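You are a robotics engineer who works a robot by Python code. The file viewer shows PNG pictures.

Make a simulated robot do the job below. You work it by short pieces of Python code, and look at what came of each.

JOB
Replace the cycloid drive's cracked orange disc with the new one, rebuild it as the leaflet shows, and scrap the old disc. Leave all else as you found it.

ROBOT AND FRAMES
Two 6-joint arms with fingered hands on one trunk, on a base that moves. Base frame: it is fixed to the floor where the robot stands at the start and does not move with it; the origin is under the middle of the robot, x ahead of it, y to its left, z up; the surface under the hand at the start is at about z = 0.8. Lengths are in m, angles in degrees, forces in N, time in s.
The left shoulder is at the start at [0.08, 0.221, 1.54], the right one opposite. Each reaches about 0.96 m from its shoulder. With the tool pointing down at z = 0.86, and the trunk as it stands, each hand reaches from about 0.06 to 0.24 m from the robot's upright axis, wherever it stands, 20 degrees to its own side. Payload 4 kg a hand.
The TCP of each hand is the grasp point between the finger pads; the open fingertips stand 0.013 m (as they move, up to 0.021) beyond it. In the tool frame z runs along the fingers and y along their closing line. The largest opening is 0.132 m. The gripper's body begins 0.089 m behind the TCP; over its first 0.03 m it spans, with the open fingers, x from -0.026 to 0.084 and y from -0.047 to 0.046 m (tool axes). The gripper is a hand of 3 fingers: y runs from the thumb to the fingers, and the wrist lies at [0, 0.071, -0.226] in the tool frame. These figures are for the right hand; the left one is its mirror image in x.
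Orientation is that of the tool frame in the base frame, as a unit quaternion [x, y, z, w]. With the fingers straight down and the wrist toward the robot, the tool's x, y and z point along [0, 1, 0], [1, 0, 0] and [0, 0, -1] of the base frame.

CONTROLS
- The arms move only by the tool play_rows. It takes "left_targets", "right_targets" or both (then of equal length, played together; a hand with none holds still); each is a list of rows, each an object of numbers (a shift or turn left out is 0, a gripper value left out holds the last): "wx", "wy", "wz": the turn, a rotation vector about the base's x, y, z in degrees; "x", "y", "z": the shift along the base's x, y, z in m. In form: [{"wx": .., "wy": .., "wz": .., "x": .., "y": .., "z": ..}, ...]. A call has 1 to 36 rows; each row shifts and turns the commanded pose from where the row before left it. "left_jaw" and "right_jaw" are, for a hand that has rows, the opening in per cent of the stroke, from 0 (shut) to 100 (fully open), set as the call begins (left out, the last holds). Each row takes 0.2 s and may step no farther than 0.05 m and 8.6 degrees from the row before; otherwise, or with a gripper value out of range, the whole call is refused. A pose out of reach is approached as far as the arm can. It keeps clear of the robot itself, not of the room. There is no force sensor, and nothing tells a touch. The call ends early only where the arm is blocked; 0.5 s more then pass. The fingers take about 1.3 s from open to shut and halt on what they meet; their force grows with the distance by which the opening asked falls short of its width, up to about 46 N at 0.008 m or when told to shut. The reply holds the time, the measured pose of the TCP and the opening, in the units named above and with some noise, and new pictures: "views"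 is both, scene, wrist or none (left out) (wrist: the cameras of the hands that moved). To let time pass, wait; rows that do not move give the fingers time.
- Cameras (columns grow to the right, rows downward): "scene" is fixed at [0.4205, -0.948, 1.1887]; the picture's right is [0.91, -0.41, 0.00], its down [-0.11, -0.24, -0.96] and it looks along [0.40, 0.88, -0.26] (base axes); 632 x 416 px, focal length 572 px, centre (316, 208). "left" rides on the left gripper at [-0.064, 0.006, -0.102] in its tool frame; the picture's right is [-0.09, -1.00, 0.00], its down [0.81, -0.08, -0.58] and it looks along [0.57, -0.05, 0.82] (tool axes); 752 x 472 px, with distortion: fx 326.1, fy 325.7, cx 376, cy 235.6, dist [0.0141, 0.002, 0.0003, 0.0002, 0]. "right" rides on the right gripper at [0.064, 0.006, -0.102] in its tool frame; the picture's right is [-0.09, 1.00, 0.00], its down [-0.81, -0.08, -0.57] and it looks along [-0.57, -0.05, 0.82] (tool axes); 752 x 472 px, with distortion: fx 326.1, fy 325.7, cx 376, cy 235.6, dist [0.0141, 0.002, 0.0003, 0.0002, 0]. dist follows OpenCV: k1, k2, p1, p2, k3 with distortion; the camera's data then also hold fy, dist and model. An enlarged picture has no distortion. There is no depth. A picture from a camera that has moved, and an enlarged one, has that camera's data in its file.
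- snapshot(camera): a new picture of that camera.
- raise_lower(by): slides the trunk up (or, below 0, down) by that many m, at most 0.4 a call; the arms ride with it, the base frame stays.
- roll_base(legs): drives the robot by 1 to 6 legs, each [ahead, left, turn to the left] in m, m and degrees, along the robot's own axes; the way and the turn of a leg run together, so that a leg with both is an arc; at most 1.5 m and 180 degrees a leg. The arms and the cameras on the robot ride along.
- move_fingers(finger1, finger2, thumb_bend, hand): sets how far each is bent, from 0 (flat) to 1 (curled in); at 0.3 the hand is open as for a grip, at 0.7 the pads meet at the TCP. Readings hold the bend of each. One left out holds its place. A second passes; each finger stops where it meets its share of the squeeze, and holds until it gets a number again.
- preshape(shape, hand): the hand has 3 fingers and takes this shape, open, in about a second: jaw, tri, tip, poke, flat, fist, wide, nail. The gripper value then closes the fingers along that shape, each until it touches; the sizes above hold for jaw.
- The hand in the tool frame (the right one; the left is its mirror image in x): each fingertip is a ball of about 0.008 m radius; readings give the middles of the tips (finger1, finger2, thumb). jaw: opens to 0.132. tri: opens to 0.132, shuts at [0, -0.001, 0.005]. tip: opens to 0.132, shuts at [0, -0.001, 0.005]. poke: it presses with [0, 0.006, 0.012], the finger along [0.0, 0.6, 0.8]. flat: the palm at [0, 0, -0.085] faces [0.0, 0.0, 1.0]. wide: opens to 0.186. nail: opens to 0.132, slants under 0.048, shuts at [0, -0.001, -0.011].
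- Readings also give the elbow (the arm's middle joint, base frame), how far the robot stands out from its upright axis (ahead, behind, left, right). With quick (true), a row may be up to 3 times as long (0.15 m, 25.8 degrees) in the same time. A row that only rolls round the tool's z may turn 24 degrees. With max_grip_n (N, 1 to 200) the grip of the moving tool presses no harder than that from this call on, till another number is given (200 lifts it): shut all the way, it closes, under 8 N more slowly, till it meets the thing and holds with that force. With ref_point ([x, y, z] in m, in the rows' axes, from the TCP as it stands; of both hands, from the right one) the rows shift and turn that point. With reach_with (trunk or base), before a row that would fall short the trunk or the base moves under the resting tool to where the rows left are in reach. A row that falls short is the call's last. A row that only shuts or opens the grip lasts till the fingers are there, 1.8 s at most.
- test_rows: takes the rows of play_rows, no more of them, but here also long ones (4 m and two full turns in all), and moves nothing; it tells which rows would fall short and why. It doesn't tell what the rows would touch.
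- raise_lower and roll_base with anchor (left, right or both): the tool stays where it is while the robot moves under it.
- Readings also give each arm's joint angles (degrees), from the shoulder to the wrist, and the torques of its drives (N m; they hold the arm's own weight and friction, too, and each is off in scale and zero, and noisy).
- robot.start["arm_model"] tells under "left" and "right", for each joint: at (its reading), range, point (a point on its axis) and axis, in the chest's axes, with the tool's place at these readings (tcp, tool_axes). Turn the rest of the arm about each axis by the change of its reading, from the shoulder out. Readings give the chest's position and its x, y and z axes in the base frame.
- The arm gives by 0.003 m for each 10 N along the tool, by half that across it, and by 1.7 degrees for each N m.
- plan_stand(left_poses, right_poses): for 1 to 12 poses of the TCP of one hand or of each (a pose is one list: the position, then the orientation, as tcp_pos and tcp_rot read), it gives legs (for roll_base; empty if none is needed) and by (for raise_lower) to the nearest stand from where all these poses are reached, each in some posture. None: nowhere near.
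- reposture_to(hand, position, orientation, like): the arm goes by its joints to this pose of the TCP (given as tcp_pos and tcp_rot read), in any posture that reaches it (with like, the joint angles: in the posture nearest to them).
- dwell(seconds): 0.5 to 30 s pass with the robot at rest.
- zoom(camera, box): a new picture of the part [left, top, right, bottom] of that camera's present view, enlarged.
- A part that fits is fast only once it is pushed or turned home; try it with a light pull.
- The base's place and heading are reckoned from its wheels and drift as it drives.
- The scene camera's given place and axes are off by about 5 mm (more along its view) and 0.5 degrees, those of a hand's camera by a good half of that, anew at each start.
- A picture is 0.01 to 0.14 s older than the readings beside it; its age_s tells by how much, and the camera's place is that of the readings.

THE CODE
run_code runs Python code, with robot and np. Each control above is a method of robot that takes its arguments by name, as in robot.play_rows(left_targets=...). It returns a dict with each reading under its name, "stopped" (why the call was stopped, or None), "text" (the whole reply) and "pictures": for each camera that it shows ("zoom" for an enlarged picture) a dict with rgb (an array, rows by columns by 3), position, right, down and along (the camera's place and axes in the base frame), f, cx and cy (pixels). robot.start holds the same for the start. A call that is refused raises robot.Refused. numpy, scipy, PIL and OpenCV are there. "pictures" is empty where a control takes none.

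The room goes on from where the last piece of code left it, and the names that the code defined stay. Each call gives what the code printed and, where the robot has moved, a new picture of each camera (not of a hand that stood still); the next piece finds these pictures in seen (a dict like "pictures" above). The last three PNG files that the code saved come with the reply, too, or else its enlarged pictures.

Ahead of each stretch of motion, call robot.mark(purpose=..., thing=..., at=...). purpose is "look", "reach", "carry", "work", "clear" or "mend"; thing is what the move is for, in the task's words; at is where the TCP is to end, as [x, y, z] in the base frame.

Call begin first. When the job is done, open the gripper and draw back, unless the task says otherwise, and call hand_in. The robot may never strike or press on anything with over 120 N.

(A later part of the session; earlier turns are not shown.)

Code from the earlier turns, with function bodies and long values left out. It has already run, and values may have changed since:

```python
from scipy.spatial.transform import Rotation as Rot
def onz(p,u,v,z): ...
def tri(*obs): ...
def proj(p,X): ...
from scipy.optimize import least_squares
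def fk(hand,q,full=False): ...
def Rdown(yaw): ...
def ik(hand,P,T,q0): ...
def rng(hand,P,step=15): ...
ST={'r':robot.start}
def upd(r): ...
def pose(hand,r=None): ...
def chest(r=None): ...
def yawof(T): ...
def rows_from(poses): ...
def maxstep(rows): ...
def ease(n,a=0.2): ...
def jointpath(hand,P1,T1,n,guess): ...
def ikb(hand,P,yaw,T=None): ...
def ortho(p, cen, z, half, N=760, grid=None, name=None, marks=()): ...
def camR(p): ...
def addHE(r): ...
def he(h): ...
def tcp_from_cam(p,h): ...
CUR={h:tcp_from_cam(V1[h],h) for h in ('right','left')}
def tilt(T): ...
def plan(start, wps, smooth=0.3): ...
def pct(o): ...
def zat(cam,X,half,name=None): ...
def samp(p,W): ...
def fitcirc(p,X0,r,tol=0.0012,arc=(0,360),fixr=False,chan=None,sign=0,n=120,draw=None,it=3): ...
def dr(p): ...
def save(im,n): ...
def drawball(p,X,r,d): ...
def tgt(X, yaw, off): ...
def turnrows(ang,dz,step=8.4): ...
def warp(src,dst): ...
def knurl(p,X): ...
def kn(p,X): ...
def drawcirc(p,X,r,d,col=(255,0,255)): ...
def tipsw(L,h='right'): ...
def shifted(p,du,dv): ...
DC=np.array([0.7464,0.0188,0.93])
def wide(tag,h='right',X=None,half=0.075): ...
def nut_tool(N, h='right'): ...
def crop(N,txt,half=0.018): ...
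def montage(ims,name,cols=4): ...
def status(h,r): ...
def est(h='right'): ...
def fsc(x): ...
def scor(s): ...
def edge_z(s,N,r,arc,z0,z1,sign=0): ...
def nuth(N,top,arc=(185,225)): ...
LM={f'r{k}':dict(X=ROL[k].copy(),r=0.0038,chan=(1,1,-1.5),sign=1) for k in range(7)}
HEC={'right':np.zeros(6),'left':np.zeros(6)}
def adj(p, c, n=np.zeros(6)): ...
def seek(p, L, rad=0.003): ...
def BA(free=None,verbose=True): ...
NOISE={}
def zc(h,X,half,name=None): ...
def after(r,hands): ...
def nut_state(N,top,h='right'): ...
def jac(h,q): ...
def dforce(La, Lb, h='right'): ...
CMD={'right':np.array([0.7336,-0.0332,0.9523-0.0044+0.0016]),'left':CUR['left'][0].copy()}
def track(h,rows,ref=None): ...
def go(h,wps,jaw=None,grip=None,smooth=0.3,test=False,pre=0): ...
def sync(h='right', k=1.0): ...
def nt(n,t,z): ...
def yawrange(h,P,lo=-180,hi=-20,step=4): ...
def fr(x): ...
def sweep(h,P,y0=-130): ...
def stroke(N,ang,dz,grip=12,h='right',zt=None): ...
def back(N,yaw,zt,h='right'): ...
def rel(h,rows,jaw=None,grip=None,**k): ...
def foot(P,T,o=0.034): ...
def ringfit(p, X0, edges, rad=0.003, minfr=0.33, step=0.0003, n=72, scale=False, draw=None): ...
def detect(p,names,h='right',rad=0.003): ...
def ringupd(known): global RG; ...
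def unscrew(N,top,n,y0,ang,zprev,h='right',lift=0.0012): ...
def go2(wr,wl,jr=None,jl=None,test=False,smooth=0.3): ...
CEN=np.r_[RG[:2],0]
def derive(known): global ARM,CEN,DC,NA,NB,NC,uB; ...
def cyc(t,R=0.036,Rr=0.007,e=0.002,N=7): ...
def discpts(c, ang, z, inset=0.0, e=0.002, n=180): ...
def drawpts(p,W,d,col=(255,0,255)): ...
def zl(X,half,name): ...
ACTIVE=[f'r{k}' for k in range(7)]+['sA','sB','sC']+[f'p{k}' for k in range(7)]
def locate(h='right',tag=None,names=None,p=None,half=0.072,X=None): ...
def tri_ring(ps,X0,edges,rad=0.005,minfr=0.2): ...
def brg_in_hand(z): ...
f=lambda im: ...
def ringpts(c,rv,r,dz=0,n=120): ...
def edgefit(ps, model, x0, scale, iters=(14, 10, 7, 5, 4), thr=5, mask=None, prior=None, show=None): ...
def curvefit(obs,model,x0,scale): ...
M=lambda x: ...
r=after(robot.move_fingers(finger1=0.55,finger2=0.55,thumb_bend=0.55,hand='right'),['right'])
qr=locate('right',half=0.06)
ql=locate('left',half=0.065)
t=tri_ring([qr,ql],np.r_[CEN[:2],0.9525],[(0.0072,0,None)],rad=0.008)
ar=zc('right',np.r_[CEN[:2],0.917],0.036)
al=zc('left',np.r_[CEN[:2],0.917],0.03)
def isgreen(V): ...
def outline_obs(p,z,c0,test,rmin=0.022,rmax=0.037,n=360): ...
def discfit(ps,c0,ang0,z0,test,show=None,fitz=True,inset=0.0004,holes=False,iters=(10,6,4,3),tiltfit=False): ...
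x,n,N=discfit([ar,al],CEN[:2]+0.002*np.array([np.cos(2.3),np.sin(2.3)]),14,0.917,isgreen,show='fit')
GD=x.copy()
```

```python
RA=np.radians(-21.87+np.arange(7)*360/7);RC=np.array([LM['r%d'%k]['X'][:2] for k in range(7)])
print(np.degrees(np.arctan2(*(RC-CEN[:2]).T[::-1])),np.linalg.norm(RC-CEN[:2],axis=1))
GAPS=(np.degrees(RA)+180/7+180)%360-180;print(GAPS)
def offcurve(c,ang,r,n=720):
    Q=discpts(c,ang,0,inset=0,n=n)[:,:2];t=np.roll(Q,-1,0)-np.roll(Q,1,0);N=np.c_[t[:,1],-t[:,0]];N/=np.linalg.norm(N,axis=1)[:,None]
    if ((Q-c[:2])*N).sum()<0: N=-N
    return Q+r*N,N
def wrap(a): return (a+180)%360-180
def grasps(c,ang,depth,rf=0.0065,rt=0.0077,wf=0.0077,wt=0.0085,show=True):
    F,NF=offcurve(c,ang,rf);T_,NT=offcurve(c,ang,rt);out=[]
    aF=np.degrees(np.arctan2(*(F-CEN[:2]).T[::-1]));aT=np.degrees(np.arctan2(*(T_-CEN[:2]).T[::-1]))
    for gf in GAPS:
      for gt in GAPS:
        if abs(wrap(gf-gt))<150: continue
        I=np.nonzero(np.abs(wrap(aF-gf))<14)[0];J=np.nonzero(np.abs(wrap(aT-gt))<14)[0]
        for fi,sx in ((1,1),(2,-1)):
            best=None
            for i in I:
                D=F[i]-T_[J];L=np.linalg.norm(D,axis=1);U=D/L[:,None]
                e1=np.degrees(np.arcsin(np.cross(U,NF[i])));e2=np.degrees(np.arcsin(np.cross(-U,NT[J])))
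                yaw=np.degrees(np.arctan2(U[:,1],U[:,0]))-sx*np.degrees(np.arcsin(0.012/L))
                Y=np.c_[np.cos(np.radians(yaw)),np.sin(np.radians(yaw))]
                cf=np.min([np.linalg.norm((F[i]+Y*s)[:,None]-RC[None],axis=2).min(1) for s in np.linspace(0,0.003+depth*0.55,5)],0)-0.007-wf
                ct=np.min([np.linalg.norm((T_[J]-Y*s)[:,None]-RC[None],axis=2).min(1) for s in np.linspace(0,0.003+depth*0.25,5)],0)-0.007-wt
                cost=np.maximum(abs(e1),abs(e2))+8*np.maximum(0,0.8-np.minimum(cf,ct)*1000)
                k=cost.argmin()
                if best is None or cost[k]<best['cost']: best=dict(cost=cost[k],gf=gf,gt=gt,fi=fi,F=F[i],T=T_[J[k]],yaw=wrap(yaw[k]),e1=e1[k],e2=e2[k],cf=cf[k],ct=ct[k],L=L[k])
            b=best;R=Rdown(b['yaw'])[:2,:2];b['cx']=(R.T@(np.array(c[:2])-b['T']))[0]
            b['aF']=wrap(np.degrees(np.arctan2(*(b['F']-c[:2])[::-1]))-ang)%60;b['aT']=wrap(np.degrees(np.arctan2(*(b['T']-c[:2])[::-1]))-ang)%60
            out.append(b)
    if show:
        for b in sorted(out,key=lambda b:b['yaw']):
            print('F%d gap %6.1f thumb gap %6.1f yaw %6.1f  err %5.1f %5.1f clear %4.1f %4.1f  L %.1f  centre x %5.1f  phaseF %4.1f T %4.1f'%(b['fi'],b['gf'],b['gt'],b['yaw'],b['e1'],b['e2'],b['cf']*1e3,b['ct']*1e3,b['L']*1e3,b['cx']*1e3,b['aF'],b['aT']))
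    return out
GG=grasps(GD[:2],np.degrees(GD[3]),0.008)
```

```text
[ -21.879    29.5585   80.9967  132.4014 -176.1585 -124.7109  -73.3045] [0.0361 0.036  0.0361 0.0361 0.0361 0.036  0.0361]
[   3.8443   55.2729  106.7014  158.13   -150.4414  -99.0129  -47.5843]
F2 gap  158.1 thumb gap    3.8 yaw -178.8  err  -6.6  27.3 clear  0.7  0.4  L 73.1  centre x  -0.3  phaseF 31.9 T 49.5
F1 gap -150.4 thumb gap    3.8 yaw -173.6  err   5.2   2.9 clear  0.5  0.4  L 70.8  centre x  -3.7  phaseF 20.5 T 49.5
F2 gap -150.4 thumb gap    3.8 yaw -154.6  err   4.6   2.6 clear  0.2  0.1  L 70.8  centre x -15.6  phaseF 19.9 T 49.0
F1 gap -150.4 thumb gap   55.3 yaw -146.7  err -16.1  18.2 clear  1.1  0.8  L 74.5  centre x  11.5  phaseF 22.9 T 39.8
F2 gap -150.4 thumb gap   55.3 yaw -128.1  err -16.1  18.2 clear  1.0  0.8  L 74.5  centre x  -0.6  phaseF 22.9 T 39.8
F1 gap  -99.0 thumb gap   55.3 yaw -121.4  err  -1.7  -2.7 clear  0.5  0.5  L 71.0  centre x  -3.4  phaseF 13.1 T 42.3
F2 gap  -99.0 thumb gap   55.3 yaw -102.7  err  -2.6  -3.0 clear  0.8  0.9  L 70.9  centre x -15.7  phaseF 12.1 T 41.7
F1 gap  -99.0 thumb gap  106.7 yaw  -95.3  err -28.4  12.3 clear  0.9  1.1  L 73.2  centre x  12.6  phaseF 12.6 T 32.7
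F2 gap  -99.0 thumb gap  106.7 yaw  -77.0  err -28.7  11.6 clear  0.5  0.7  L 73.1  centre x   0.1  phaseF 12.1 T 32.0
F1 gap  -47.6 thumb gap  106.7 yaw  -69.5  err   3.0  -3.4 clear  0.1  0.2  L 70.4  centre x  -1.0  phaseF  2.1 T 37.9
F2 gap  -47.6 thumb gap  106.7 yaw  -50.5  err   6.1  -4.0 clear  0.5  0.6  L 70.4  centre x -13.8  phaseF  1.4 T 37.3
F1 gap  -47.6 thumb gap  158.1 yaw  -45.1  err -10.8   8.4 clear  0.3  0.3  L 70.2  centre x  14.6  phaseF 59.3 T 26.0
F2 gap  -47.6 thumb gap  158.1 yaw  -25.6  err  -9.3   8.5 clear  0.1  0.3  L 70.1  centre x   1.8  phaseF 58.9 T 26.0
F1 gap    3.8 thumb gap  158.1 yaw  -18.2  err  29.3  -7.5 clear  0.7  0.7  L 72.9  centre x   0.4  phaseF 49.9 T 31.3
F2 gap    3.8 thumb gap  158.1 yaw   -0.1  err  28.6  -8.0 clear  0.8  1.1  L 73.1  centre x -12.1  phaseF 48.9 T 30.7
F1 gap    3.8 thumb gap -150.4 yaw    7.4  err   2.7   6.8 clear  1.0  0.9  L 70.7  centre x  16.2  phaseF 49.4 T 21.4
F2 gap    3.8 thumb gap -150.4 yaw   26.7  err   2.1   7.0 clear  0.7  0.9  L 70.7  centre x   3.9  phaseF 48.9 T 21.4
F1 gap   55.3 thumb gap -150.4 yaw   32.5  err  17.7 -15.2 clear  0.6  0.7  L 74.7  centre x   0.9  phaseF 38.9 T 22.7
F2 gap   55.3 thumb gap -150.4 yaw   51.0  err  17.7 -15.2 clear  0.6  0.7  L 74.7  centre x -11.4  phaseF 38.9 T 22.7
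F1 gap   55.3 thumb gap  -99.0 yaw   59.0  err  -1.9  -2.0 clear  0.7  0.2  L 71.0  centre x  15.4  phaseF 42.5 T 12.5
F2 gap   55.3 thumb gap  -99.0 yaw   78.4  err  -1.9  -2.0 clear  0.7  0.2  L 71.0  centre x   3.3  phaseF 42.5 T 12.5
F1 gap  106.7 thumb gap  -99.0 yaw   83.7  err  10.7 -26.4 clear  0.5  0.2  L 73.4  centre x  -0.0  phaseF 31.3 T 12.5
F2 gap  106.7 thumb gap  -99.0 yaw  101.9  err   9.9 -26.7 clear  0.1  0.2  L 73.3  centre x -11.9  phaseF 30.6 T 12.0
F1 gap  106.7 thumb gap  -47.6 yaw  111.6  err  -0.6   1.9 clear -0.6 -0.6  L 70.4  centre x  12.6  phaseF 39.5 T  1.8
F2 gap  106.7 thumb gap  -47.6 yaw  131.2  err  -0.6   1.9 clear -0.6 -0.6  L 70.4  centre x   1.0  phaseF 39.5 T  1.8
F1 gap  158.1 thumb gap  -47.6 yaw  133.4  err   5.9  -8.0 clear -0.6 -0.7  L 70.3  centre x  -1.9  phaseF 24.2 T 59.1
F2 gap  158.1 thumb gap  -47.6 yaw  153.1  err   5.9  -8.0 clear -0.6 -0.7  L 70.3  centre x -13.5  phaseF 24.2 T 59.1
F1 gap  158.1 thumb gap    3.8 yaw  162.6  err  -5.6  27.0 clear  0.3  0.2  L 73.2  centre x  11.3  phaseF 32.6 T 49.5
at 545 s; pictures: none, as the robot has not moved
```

```python
def pick(G,fi,gf,gt): return [b for b in G if b['fi']==fi and abs(wrap(b['gf']-gf))<5 and abs(wrap(b['gt']-gt))<5][0]
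def tcp_for(b,z):
    # thumb ball at tool (0,-y-0.001), finger at y-0.001
    R=Rdown(b['yaw']);span=np.sqrt(b['L']**2-0.012**2)
    return np.r_[b['T']+R[:2,1]*(span/2+0.001),z]
b=pick(GG,1,-47.6,106.7);P=tcp_for(b,0.9162);print(P,b['yaw'])
robot.mark(purpose='reach',thing='green disc (with the flange on it)',at=P.tolist())
off=CUR['right'][0]-CMD['right'];print(off)
r=go('right',[(np.r_[P[:2],0.946]-off,-90,0.05),(np.r_[P[:2],0.936]-off,b['yaw'],0.05)],grip=14)
r=after(robot.move_fingers(finger1=0.52,finger2=0.42,thumb_bend=0.52,hand='right'),['right'])
print(r['right_fingertips'])
q=locate('right',half=0.062);print(ST['loc'],CUR['right'][0],yawof(CUR['right'][1]),CMD['right'])
def showtips(name='r1',X=None,half=0.05,h='right',drop=0):
    P0,T0=CUR[h];W=P0+np.array(ST['r'][h+'_fingertips'])@T0.T
    a=zc(h,np.r_[CEN[:2],W[0,2]] if X is None else X,half);im=a['rgb'].copy()
    for w in W: drawball(a,w,0.008,im)
    save(im,name);return W,a
W,a=showtips();print(W)
print([np.round((np.sort(np.linalg.norm(RC-w[:2],axis=1))[:2]-0.007)*1e3,1) for w in W])
zl(np.r_[CEN[:2],0.925],0.05,'l1')
```

```text
[0.7446 0.0236 0.9162] -69.49069795750665
[ 0.0007 -0.     -0.0011]
  t=547.5 [0.7454 0.0238 0.9364] [0.7457, 0.0236, 0.9376] yaw -69.5 open 0.0521 bend [0.55, 0.55, 0.55]
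  t=548.5 [0.7455 0.0244 0.9366] [0.7453, 0.0251, 0.9368] yaw -69.6 open 0.0612 bend [0.52, 0.42, 0.52]
[[0.0122, 0.0374, 0.0046], [-0.0122, 0.054, 0.0051], [0.0002, -0.0376, 0.0043]]
('r0 r1 p0 p1 p2', 1.6) [0.7449 0.0247 0.9366] -69.57624472343525 [0.7439 0.0236 0.9371]
[[ 0.7693 -0.0061  0.932 ]
 [ 0.7522 -0.0302  0.9317]
 [ 0.7319  0.06    0.9323]]
[array([8.2, 9.3]), array([ 7.9, 26.1]), array([10.9, 13.4])]
at 549 s; pictures: scene, right, r1.png, l1.png
```

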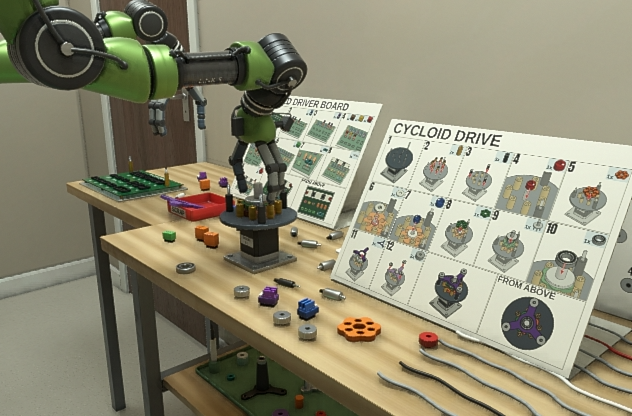

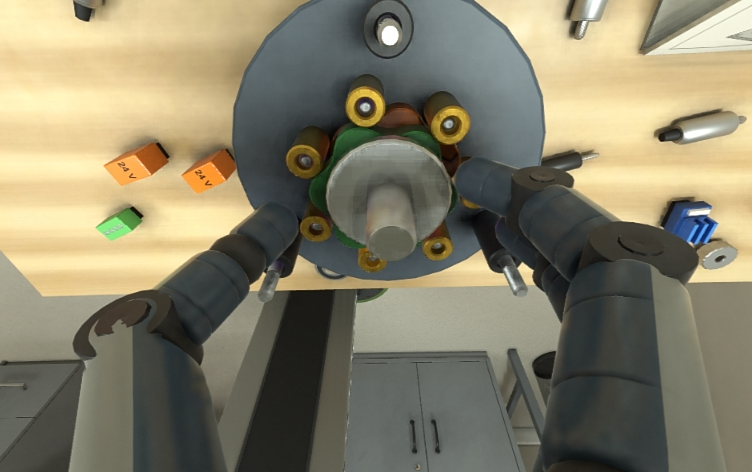

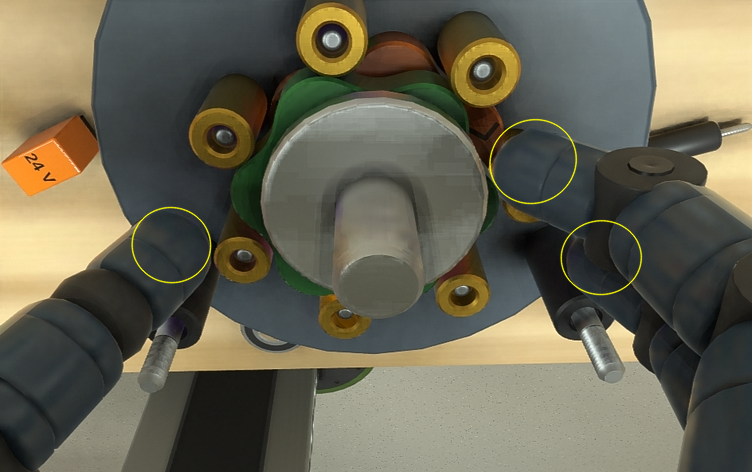

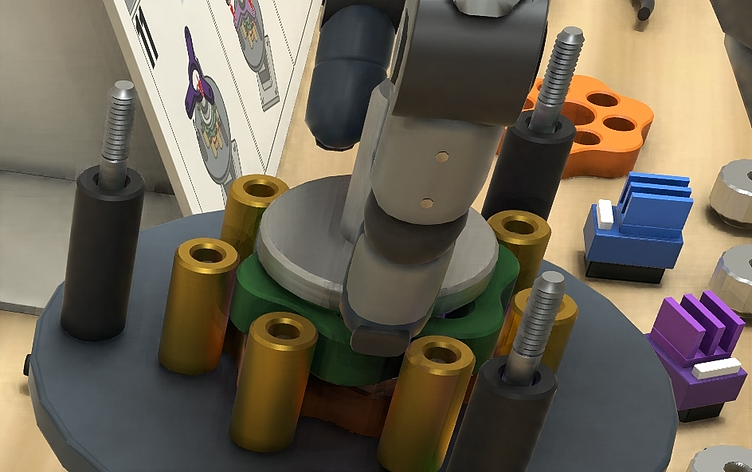

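```python
ql=locate('left',half=0.065);print(ST['loc'])
ims=[]
for w in (W[0],W[2]):
    a=zc('left',w-[0,0,0.006],0.022);im=a['rgb'].copy();drawball(a,w,0.008,im)
    for k in range(7): drawcirc(a,LM['r%d'%k]['X'],0.00636,im)
    ims.append(np.rot90(im,2))
save(np.vstack(ims),'l1')
a=zc('right',np.r_[CEN[:2],0.92],0.05);im=a['rgb'].copy()
for k in range(7): drawcirc(a,LM['r%d'%k]['X'],0.00636,im);drawcirc(a,LM['p%d'%k]['X'],0.0016,im)
drawpts(a,discpts(GD[:2],np.degrees(GD[3]),GD[2],inset=0.0002),im)
save(im,'r1')
```

```text
('r0 r1 r3 r4 r5 sB sC', 1.3)
at 549 s; pictures: l1.png, r1.png
```

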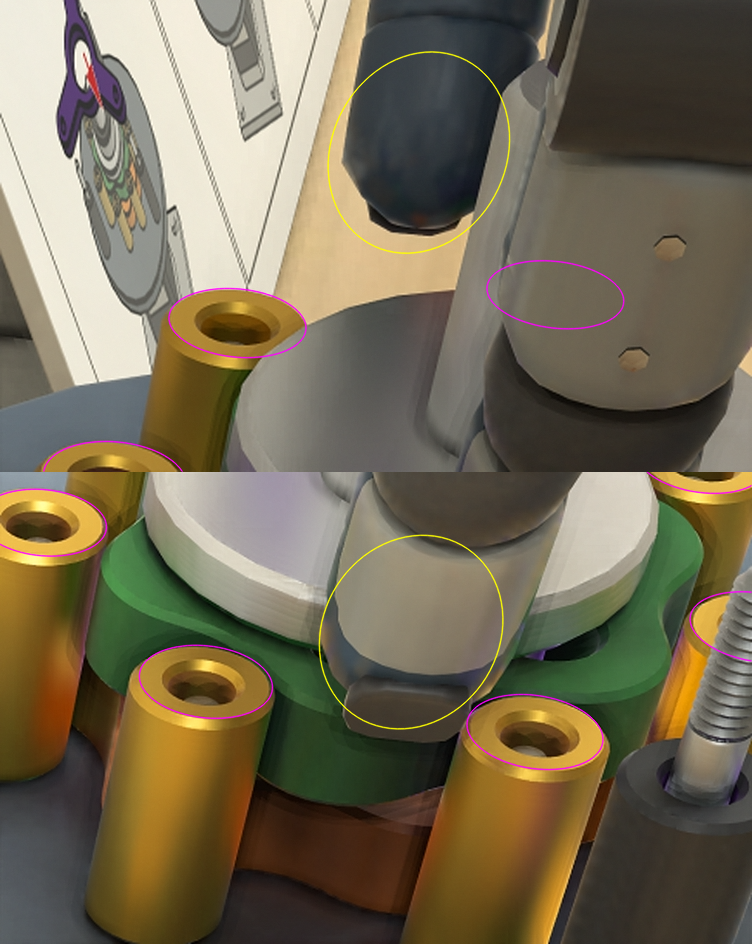

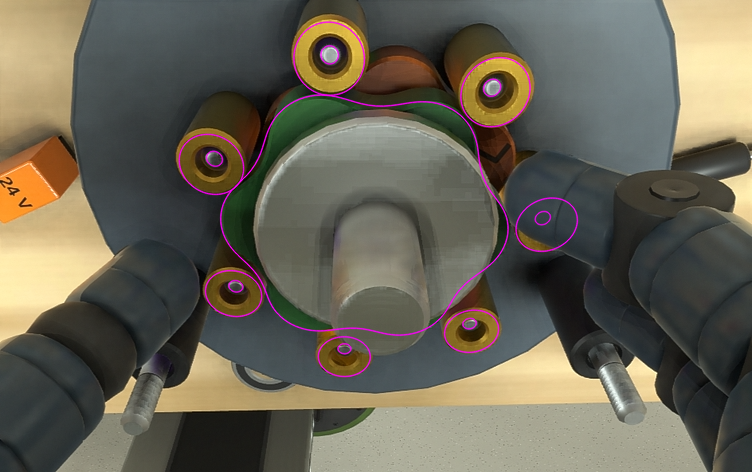

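```python
d=P-CUR['right'][0];print(d)
r=after(robot.move_fingers(finger2=0.40,hand='right'),['right']) if False else ST['r']
r=go('right',[(CMD['right']+d*[1,1,0.12],None,0.02),(CMD['right']+d+[0,0,0.0005],None,0.025)])
print(r['right_fingertips'],r['right_joint torques'])
q=locate('right',half=0.062);print(ST['loc'],CUR['right'][0],yawof(CUR['right'][1]),CMD['right'])
W,a=showtips();print(W)
print([np.round((np.sort(np.linalg.norm(RC-w[:2],axis=1))[:2]-0.007)*1e3,1) for w in W])
zl(np.r_[CEN[:2],0.915],0.04,'l1');a=zat('scene',np.r_[CEN[:2],0.915],0.045,'s1')
```

```text
[-0.0003 -0.0011 -0.0204]
  t=550.1 [0.7447 0.0234 0.9146] [0.7456, 0.0219, 0.9172] yaw -69.6 open 0.0612 bend [0.52, 0.42, 0.52]
[[0.0122, 0.0374, 0.0046], [-0.0122, 0.054, 0.0051], [0.0002, -0.0376, 0.0043]] [0.54, 19.21, -0.38, 5.3, 0.15, -0.27, 0.01]
('r0 r1 r2 p0 p1 p2', 1.5) [0.7448 0.0229 0.9155] -69.57488113636938 [0.7436 0.0225 0.9171]
[[ 0.7693 -0.0079  0.9108]
 [ 0.7522 -0.0319  0.9105]
 [ 0.7318  0.0582  0.9111]]
[array([8.3, 9.6]), array([ 9.6, 27.1]), array([ 9.5, 13. ])]
at 550 s; pictures: scene, right, r1.png, l1.png, s1.png
```

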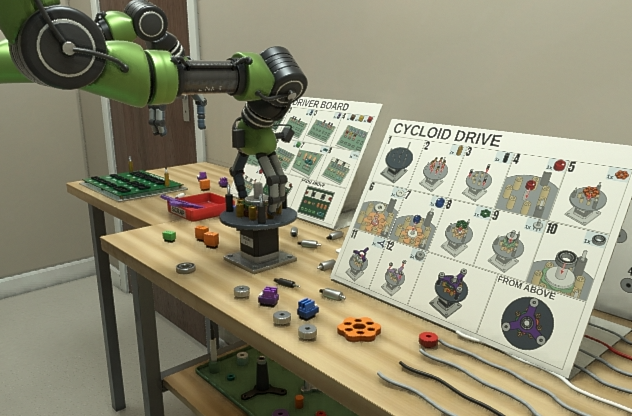

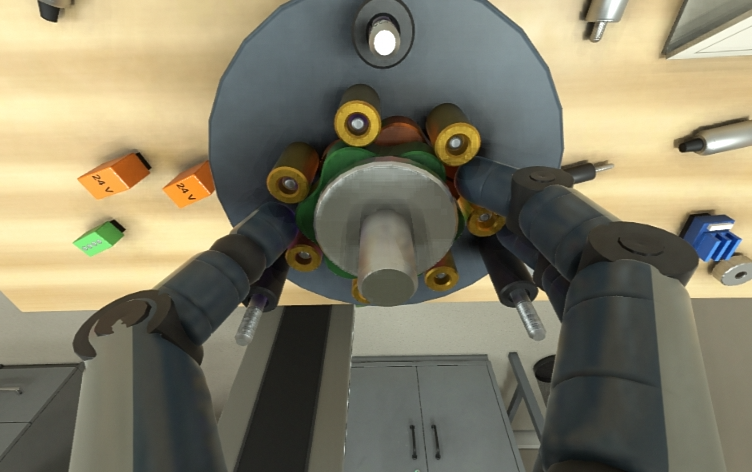

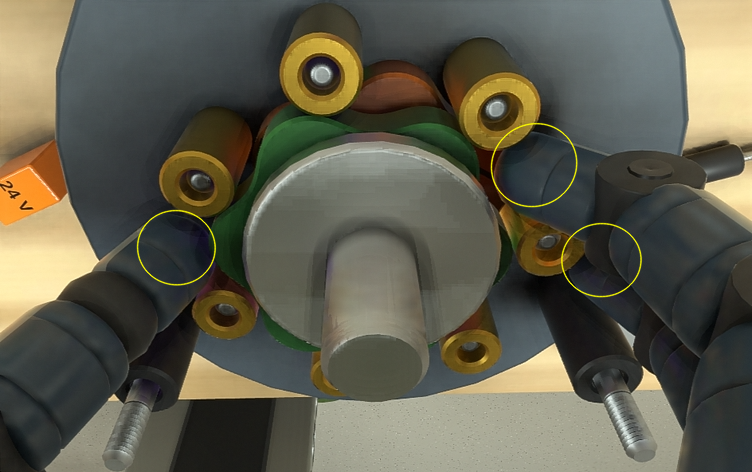

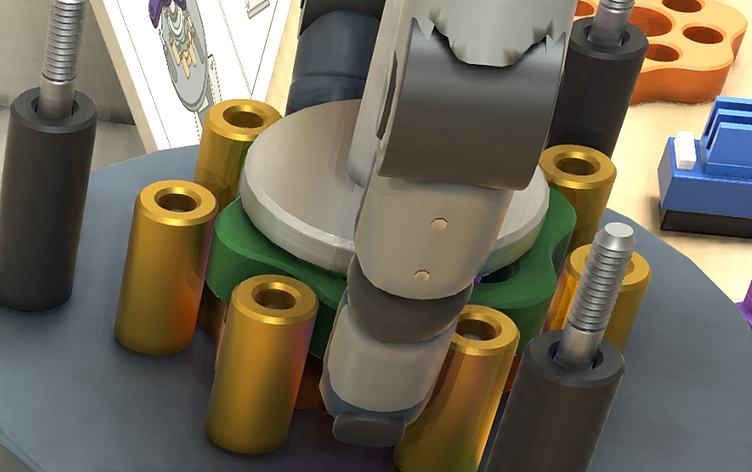

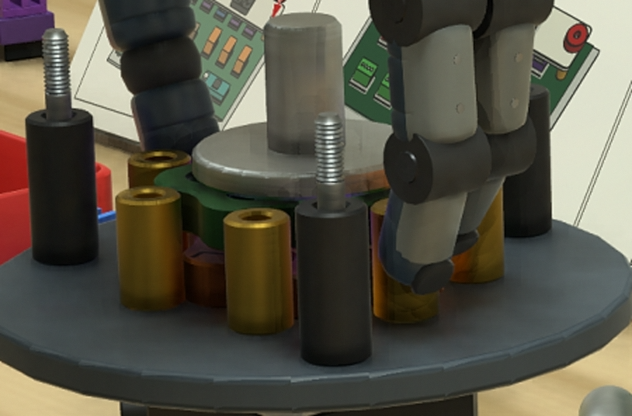

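```python
r=after(robot.move_fingers(finger1=0.575,thumb_bend=0.575,hand='right'),['right'])
print(r['right_fingertips'],r['right_joint torques'])
q=locate('right',half=0.062);print(ST['loc'],CUR['right'][0],yawof(CUR['right'][1]),CMD['right'])
W,a=showtips();print(W)
print([np.round((np.sort(np.linalg.norm(RC-w[:2],axis=1))[:2]-0.007)*1e3,1) for w in W])
ql=locate('left',half=0.065)
ar=zc('right',np.r_[CEN[:2],0.917],0.036);al=zc('left',np.r_[CEN[:2],0.917],0.03)
x,n,N=discfit([ar,al],GD[:2],np.degrees(GD[3]),0.9174,isgreen,show='fit',tiltfit=True);print(x,np.degrees(x[3]),n,N)
Q=discpts(x[:2],np.degrees(x[3]),0,n=720)[:,:2];print('ball centre to disc edge',[round(np.linalg.norm(Q-w[:2],axis=1).min()*1e3,1) for w in W])
```

```text
t=551.4 [0.7434 0.0246 0.917 ] [0.7453, 0.0238, 0.9186] yaw -69.3 open 0.0488 bend [0.55, 0.42, 0.57]
[[0.0117, 0.0327, 0.0056], [-0.0122, 0.054, 0.0051], [-0.0001, -0.0296, 0.0042]] [3.47, 18.35, -0.55, 4.72, -0.88, 0.69, -0.22]
('r0 r1 r5 p1 p2', 1.3) [0.7423 0.0254 0.9219] -69.36553072339385 [0.7436 0.0225 0.9171]
[[ 0.7648 -0.0011  0.9162]
 [ 0.7499 -0.0294  0.9167]
 [ 0.7318  0.0531  0.9178]]
[array([ 8.8, 10.1]), array([ 8. , 23.8]), array([ 5.9, 12.7])]
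[ 0.7448  0.0213  0.918   0.2373 -0.0003 -0.0043 -0.0294] 13.598661400779124 106 160
ball centre to disc edge [np.float64(2.9), np.float64(20.3), np.float64(3.8)]
at 553 s; pictures: scene, right, r1.png, fit.png
```

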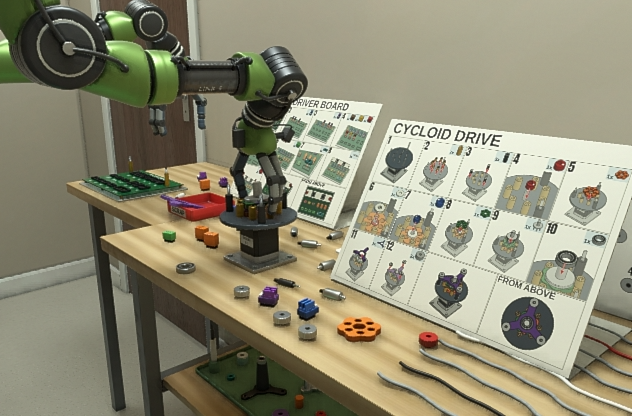

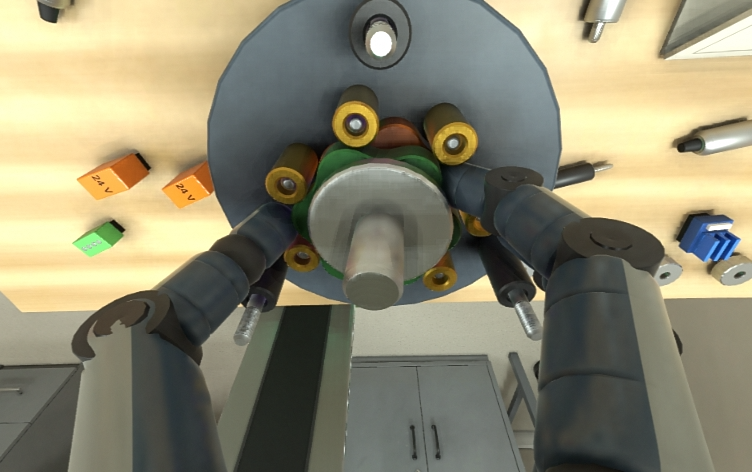

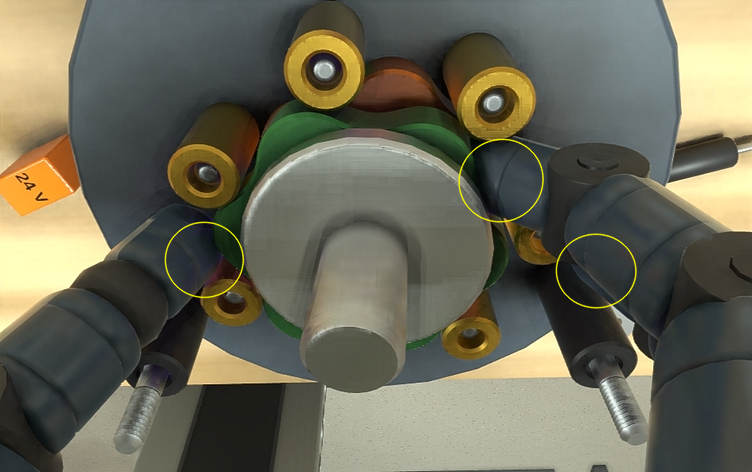

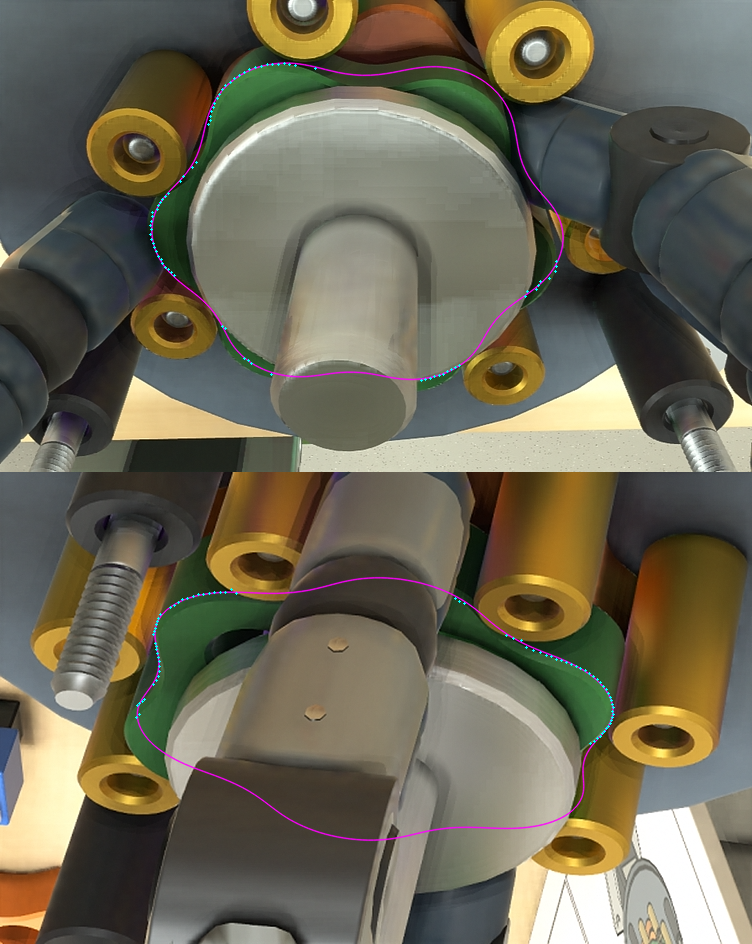

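```python
def locate2(h='right',half=0.062,X=None,verbose=False):
    p=zat(h,DC if X is None else X,half)
    p=dict(p);im=p['rgb'].astype(float)
    n=np.zeros(6)
    def solve(o,n0):
        def f(n):
            q=adj(p,HEC[h],n);res=[n/np.r_[[.0009]*3,[.0015]*3]]
            for k,uv in o.items():
                d=(LM[k]['X']-q['position'])@q['along'];res.append((proj(q,LM[k]['X'])[0]-uv)*d/q['f']/LM[k].get('sig',0.00008))
            return np.concatenate(res)
        return least_squares(f,n0,x_scale=.001,loss='cauchy',f_scale=1.5)
    p['rgb']=np.clip(im*1.35,0,255).astype(np.uint8) if h=='right' else p['rgb']
    p0=dict(p);p0['rgb']=im.astype(np.uint8)
    o={}
    for rad,kinds in ((0.003,'r'),(0.001,'rsp')):
        q=adj(p,HEC[h],n);q0=adj(p0,HEC[h],n);o={}
        for k in ACTIVE:
            if k[0] not in kinds: continue
            X_=LM[k]['X'];v=q['position']-X_
            if k[0]=='p' and np.hypot(*v[:2])/v[2]>0.75: continue
            mf=LM[k].get('minfr',0.4)*(0.7 if rad<0.002 else 0.8)
            s=[ringfit(qq,X_,LM[k]['edges'],rad,minfr=mf,step=0.0003 if rad>0.002 else 0.0002) for qq in (q,q0)]
            s=[a for a in s if a]
            if s: s=max(s,key=lambda a:a[2]);o[k]=proj(q,s[0])[0]
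        if not o: break
        so=solve(o,n);n=so.x
    NOISE[h]=n;CUR[h]=tcp_from_cam(adj(p0,np.zeros(6),n),h)
    ST['loc']=(' '.join(o),np.round(np.sort(np.abs(so.fun[6:]))[-3:],1).tolist() if o else 0)
    return adj(p0,HEC[h],n)
for i in range(2):
    q=locate2('right');print(ST['loc'],CUR['right'][0],yawof(CUR['right'][1]),NOISE['right'])
ql=locate2('left',0.065);print(ST['loc'],NOISE['left'])
ar=zc('right',np.r_[CEN[:2],0.917],0.036);al=zc('left',np.r_[CEN[:2],0.917],0.03)
res=[discfit([ar,al],GD[:2],np.degrees(GD[3]),z,isgreen,tiltfit=True,iters=(16,12,8,5,4,3)) for z in (0.9174,0.919,0.921)]
for x,n,N in res: print(x,np.degrees(x[3]),n,N)
x=max(res,key=lambda a:a[1])[0]
ims=[]
P0,T0=CUR['right'];W=P0+np.array(ST['r']['right_fingertips'])@T0.T
for p in (ar,al):
    im=np.clip(p['rgb']*1.3,0,255).astype(np.uint8);R=Rot.from_rotvec([x[5],x[6],0]).as_matrix()
    drawpts(p,(discpts(x[:2],np.degrees(x[3]),x[2],inset=0.0002)-x[:3])@R.T+x[:3],im)
    for w in W: drawball(p,w,0.008,im)
    ims.append(im)
save(np.vstack(ims),'fit');a=zat('scene',np.r_[CEN[:2],0.915],0.045,'s1')
Q=discpts(x[:2],np.degrees(x[3]),0,n=720)[:,:2];print(W,'ball centre to disc edge',[round(np.linalg.norm(Q-w[:2],axis=1).min()*1e3,1) for w in W])
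```

```text
('r0 r1 r2 r3 r5 sA p0 p1 p2', [1.5, 2.4, 3.5]) [0.7452 0.0224 0.9158] -69.5988487068424 [ 0.0006 -0.      0.0004  0.0005  0.0001  0.0015]
('r0 r1 r2 r3 sA p0 p1 p2', [1.2, 1.5, 3.6]) [0.7452 0.0224 0.9158] -69.61044935167264 [ 0.0006 -0.      0.0003  0.0006 -0.      0.0013]
('r0 r1 r2 r3 r4 r5 sA sB sC', [1.3, 2.3, 2.9]) [-0.0013 -0.0003 -0.0009 -0.0003  0.0004  0.0016]
[ 0.7448  0.0214  0.9193  0.1895  0.     -0.0668 -0.0041] 10.856502924838756 121 212
[ 0.7444  0.0213  0.919   0.1844 -0.0003 -0.0628 -0.0198] 10.56369692793945 121 195
[ 0.7436  0.0195  0.9185  0.2091  0.      0.0887 -0.0235] 11.982278717985473 66 133
[[ 0.7675 -0.0042  0.9101]
 [ 0.7525 -0.0325  0.9108]
 [ 0.7348  0.0501  0.9115]] ball centre to disc edge [np.float64(7.2), np.float64(23.5), np.float64(0.1)]
at 553 s; pictures: fit.png, s1.png
```

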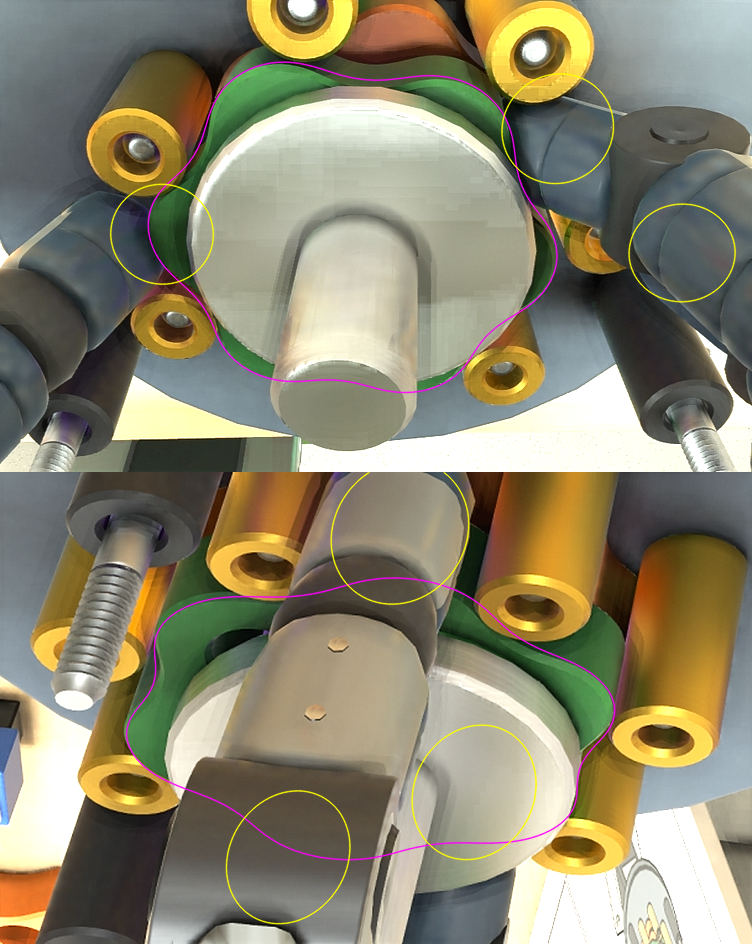

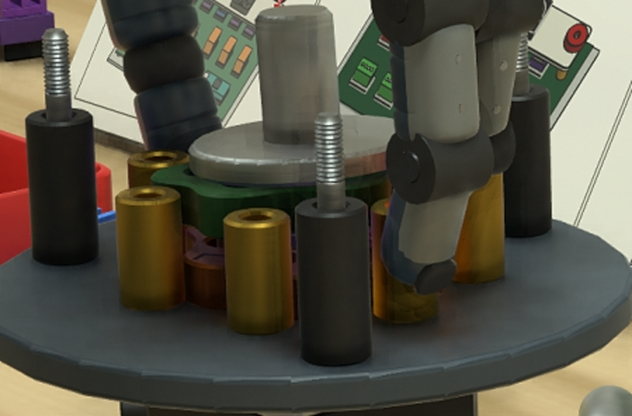

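```python
r=after(robot.dwell(seconds=0.5),['right'])
print(r['right_fingertips'],r['right_joint torques'],r['right_bend'])
q=locate2('right');print(ST['loc'],CUR['right'][0])
P0,T0=CUR['right'];W=P0+np.array(r['right_fingertips'])@T0.T
Q=discpts(x[:2],np.degrees(x[3]),0,n=720)[:,:2];print(W,'ball centre to disc edge',[round(np.linalg.norm(Q-w[:2],axis=1).min()*1e3,1) for w in W])
ims=[]
for w in (W[0],W[2]):
    p=zc('right',w,0.018);im=np.clip(p['rgb']*1.5,0,255).astype(np.uint8);drawball(p,w,0.008,im);ims.append(im)
save(np.vstack(ims),'r1')
```

```text
t=553.1 [0.7428 0.024  0.9186] [0.7449, 0.0239, 0.9187] yaw -69.4 open 0.0547 bend [0.53, 0.42, 0.58]
[[0.0121, 0.0357, 0.0048], [-0.0122, 0.054, 0.0051], [0.0, -0.0331, 0.006]] [3.26, 17.89, -0.33, 4.39, -0.85, 0.23, -0.09] [0.53, 0.42, 0.58]
('r0 r1 r5 p0 p1 p2', [1.2, 1.7, 1.7]) [0.743  0.0239 0.9178]
[[ 0.7669 -0.0053  0.9129]
 [ 0.7506 -0.031   0.9129]
 [ 0.7313  0.0548  0.9118]] ball centre to disc edge [np.float64(7.6), np.float64(21.8), np.float64(5.8)]
at 556 s; pictures: scene, right, r1.png
```

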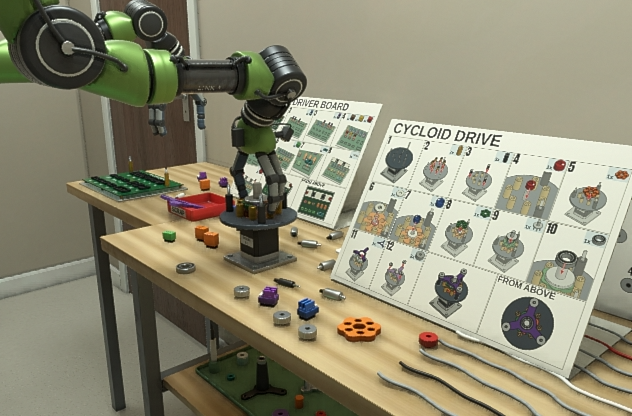

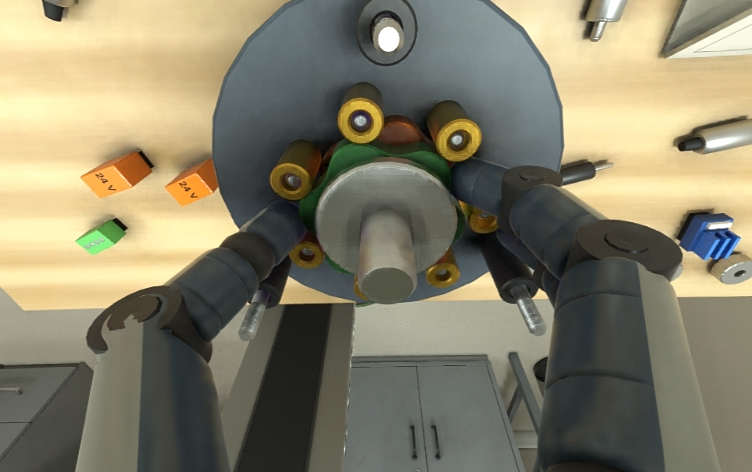

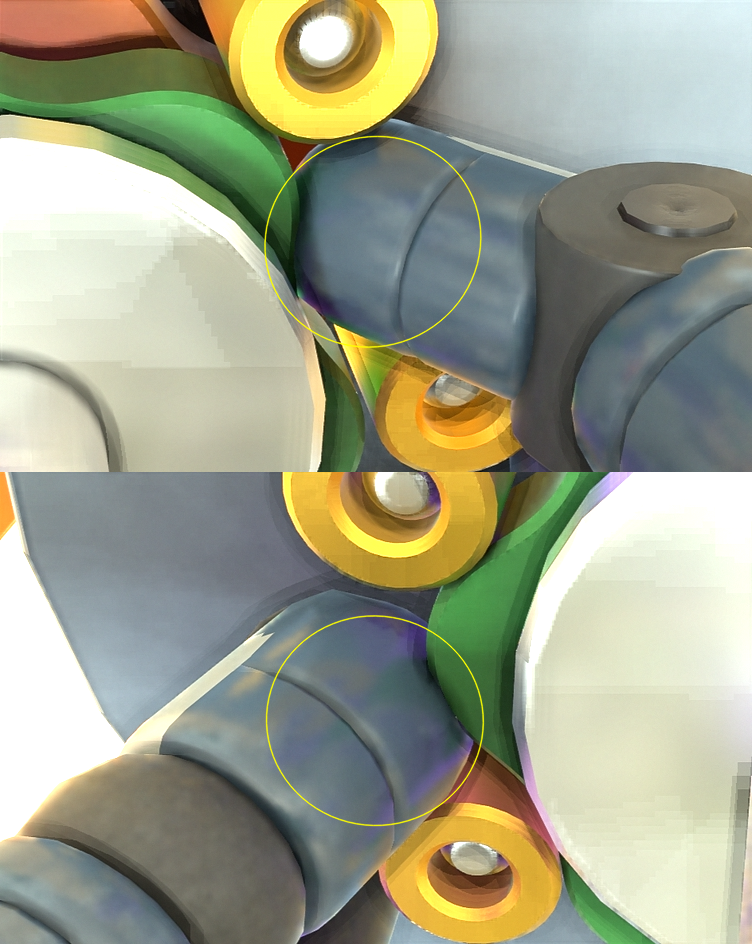

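```python
pics=[]
for i in range(8):
    r=robot.dwell(seconds=0.5)
    print(r['clock'],r['right_tcp_pos'],r['right_bend'],r['right_fingertips'][0],r['right_fingertips'][2],r['right_joint torques'])
    pics.append(robot.snapshot(camera='right')['pictures']['right']['rgb'][90:330,220:560])
upd(r)
save(np.vstack([np.hstack(pics[:4]),np.hstack(pics[4:])]),'seq')
```

```text
556.6 [0.7449, 0.0227, 0.9182] [0.54, 0.42, 0.55] [0.0118, 0.0339, 0.0058] [-0.0003, -0.0353, 0.0046] [0.26, 17.59, -0.54, 4.53, -0.19, 0.04, -0.08]
557.3 [0.7435, 0.0246, 0.9178] [0.52, 0.42, 0.56] [0.0119, 0.0368, 0.0061] [-0.0004, -0.0324, 0.0037] [4.93, 18.57, -0.62, 4.66, -1.28, 0.4, -0.07]
557.8 [0.7435, 0.0244, 0.918] [0.52, 0.42, 0.56] [0.0119, 0.0368, 0.0061] [-0.0004, -0.0324, 0.0037] [5.61, 18.79, -0.58, 4.42, -1.12, 0.22, -0.04]
558.3 [0.7437, 0.0241, 0.9179] [0.52, 0.42, 0.56] [0.0119, 0.0368, 0.0061] [-0.0004, -0.0324, 0.0037] [4.21, 17.94, -0.58, 4.99, -1.22, 0.23, 0.02]
558.8 [0.7436, 0.0242, 0.918] [0.52, 0.42, 0.56] [0.0119, 0.0368, 0.0061] [-0.0004, -0.0324, 0.0037] [5.07, 18.33, -0.43, 4.56, -1.09, 0.22, -0.03]
559.3 [0.7437, 0.0242, 0.9179] [0.52, 0.42, 0.56] [0.0119, 0.0368, 0.0061] [-0.0004, -0.0324, 0.0037] [5.07, 18.2, -0.27, 4.77, -1.13, 0.1, -0.02]
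560.0 [0.7437, 0.0242, 0.9178] [0.52, 0.42, 0.56] [0.0119, 0.0368, 0.0061] [-0.0004, -0.0324, 0.0037] [4.89, 18.37, -0.66, 4.62, -1.13, 0.06, -0.06]
560.6 [0.7437, 0.0242, 0.9178] [0.52, 0.42, 0.56] [0.0119, 0.0368, 0.0061] [-0.0004, -0.0324, 0.0037] [5.05, 18.87, -0.42, 4.62, -1.15, 0.06, -0.01]
at 561 s; pictures: scene, seq.png
```

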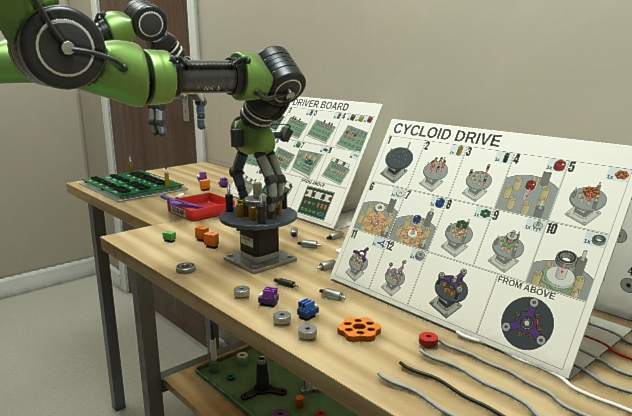

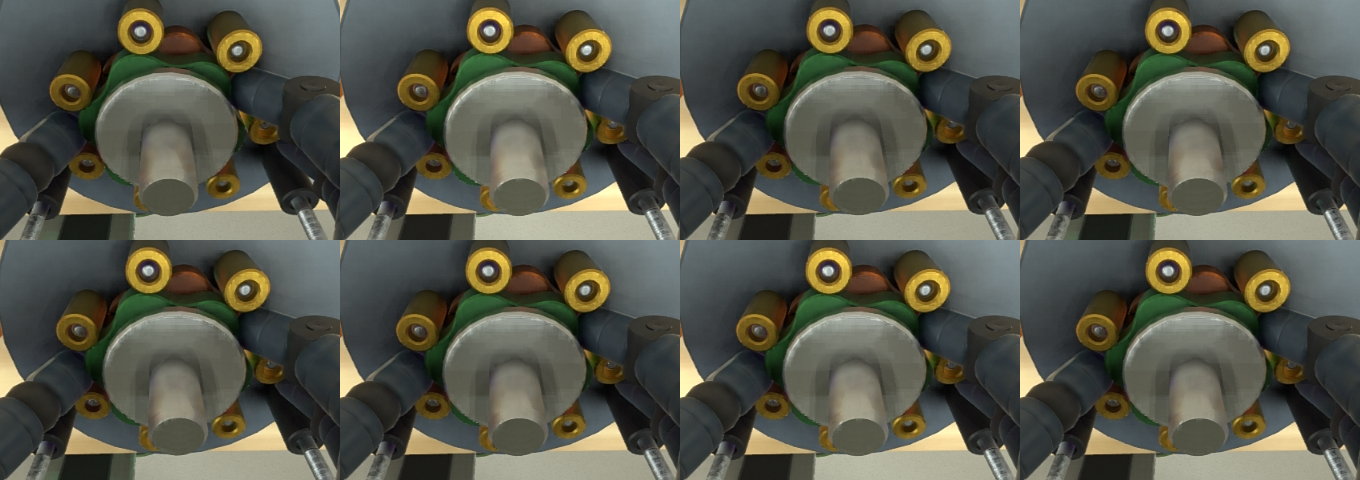

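```python
robot.mark(purpose='reach',thing='green disc (with the flange on it)',at=CMD['right'].tolist())
def watch(n=3,h='right'):
    for i in range(n):
        r=robot.dwell(seconds=0.5)
        print(r['clock'],r[h+'_tcp_pos'],r[h+'_bend'],r[h+'_fingertips'],r[h+'_joint torques'])
    return after(r,[h])
r=after(robot.move_fingers(finger1=0.575,thumb_bend=0.548,hand='right'),['right'])
print(r['right_bend'],r['right_fingertips'],r['right_joint torques'])
r=watch(3)
q=locate2('right');print(ST['loc'],CUR['right'][0])
zc('right',np.r_[CEN[:2],0.917],0.04,'r1');a=zat('scene',np.r_[CEN[:2],0.915],0.045,'s1')
```

```text
t=561.5 [0.7451 0.0228 0.9163] [0.7451, 0.0211, 0.9164] yaw -69.6 open 0.056 bend [0.55, 0.42, 0.53]
[0.55, 0.42, 0.53] [[0.0117, 0.032, 0.0047], [-0.0131, 0.055, 0.0054], [-0.0003, -0.038, 0.0053]] [-1.45, 17.21, -0.47, 4.53, 0.62, -0.53, -0.03]
562.0 [0.7451, 0.0212, 0.9164] [0.55, 0.42, 0.53] [[0.0117, 0.032, 0.0047], [-0.0121, 0.0539, 0.0046], [-0.0003, -0.038, 0.0053]] [-1.47, 17.36, -0.63, 4.9, 0.59, -0.55, -0.02]
562.5 [0.7451, 0.0213, 0.9164] [0.55, 0.42, 0.53] [[0.0117, 0.032, 0.0047], [-0.0121, 0.0539, 0.0046], [-0.0003, -0.038, 0.0053]] [-1.59, 17.88, -0.53, 4.51, 0.51, -0.56, 0.01]
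563.0 [0.7451, 0.0214, 0.9164] [0.55, 0.42, 0.53] [[0.0117, 0.032, 0.0047], [-0.0121, 0.0539, 0.0046], [-0.0003, -0.038, 0.0053]] [-0.77, 18.04, -0.68, 4.29, 0.6, -0.75, 0.09]
  t=563.0 [0.7451 0.0231 0.9163] [0.7451, 0.0214, 0.9164] yaw -69.6 open 0.0559 bend [0.55, 0.42, 0.53]
('r0 r1 r3 r5 p0 p1 p2 p6', [1.4, 1.7, 2.4]) [0.745  0.0228 0.9159]
at 563 s; pictures: scene, right, r1.png, s1.png
```

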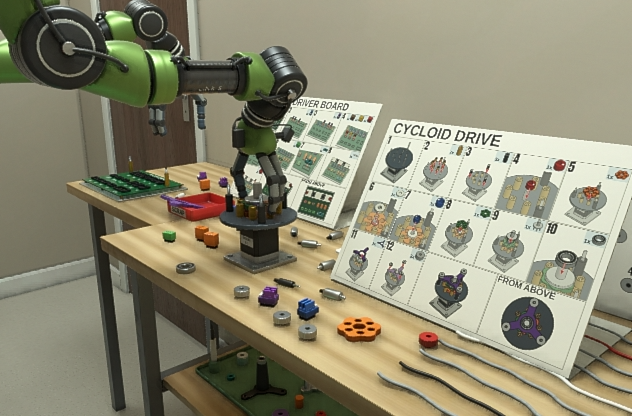

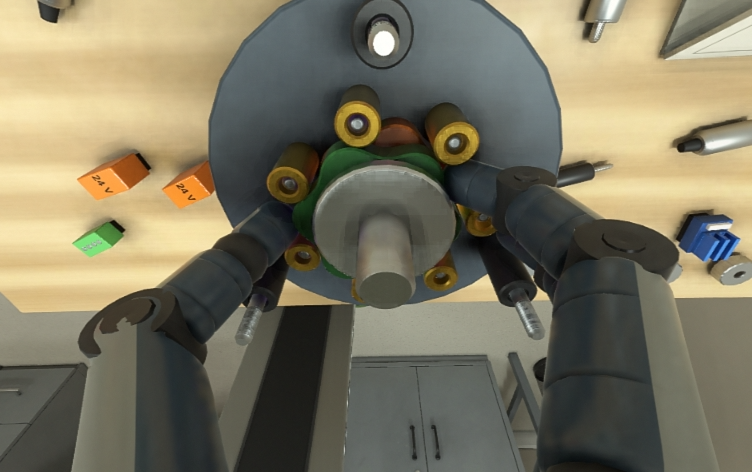

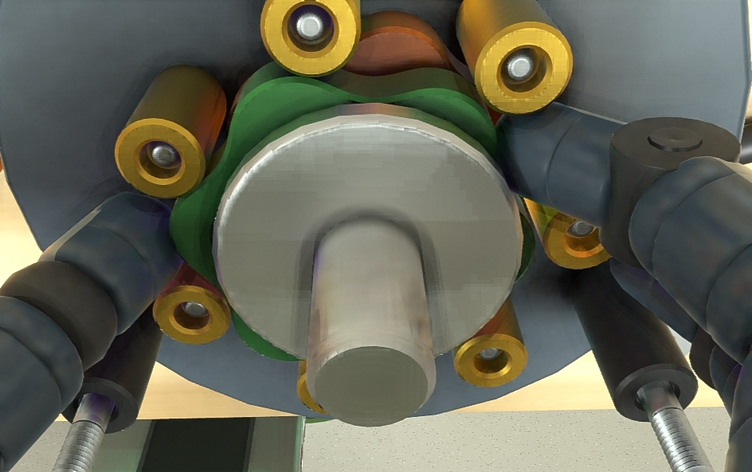

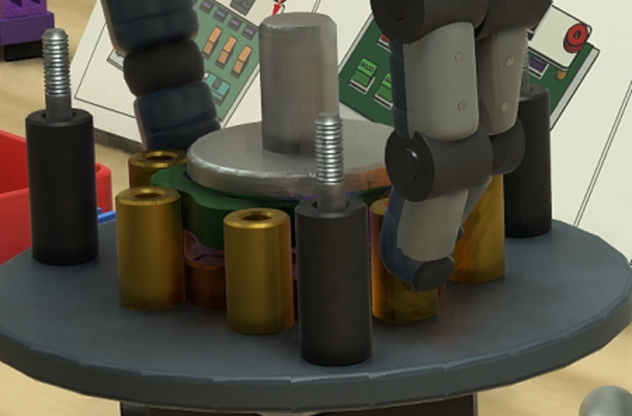

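```python
r=after(robot.move_fingers(thumb_bend=0.558,hand='right'),['right'])
print(r['right_bend'],r['right_fingertips'],r['right_joint torques'])
robot.mark(purpose='carry',thing='green disc (with the flange on it)',at=[0.7446,0.0236,0.98])
r=go('right',[(CMD['right']+[0,0,0.007],None,0.008)])
print(r['right_bend'],r['right_fingertips'],r['right_joint torques'])
q=locate2('right');print(ST['loc'],CUR['right'][0])
zc('right',np.r_[CEN[:2],0.924],0.04,'r1');a=zat('scene',np.r_[CEN[:2],0.92],0.045,'s1');zl(np.r_[CEN[:2],0.92],0.04,'l1')
```

```text
t=563.9 [0.745  0.0233 0.9163] [0.7451, 0.0216, 0.9164] yaw -69.5 open 0.056 bend [0.55, 0.42, 0.53]
[0.55, 0.42, 0.53] [[0.0118, 0.0331, 0.0045], [-0.0121, 0.0539, 0.0046], [0.0002, -0.0376, 0.0038]] [-0.55, 17.43, -0.49, 4.77, 0.31, -0.55, 0.1]
  t=565.7 [0.7455 0.0224 0.9246] [0.747, 0.021, 0.9247] yaw -69.5 open 0.0479 bend [0.58, 0.42, 0.55]
[0.58, 0.42, 0.55] [[0.0123, 0.0285, 0.0048], [-0.0121, 0.0539, 0.0046], [-0.0005, -0.0337, 0.0038]] [-1.47, 12.45, -0.43, 2.95, 0.41, -1.26, 0.51]
('r0 r1 r2 r5 sC p0 p1 p2', [3.1, 3.7, 6.4]) [0.7459 0.023  0.9243]
at 569 s; pictures: scene, right, r1.png, s1.png, l1.png
```

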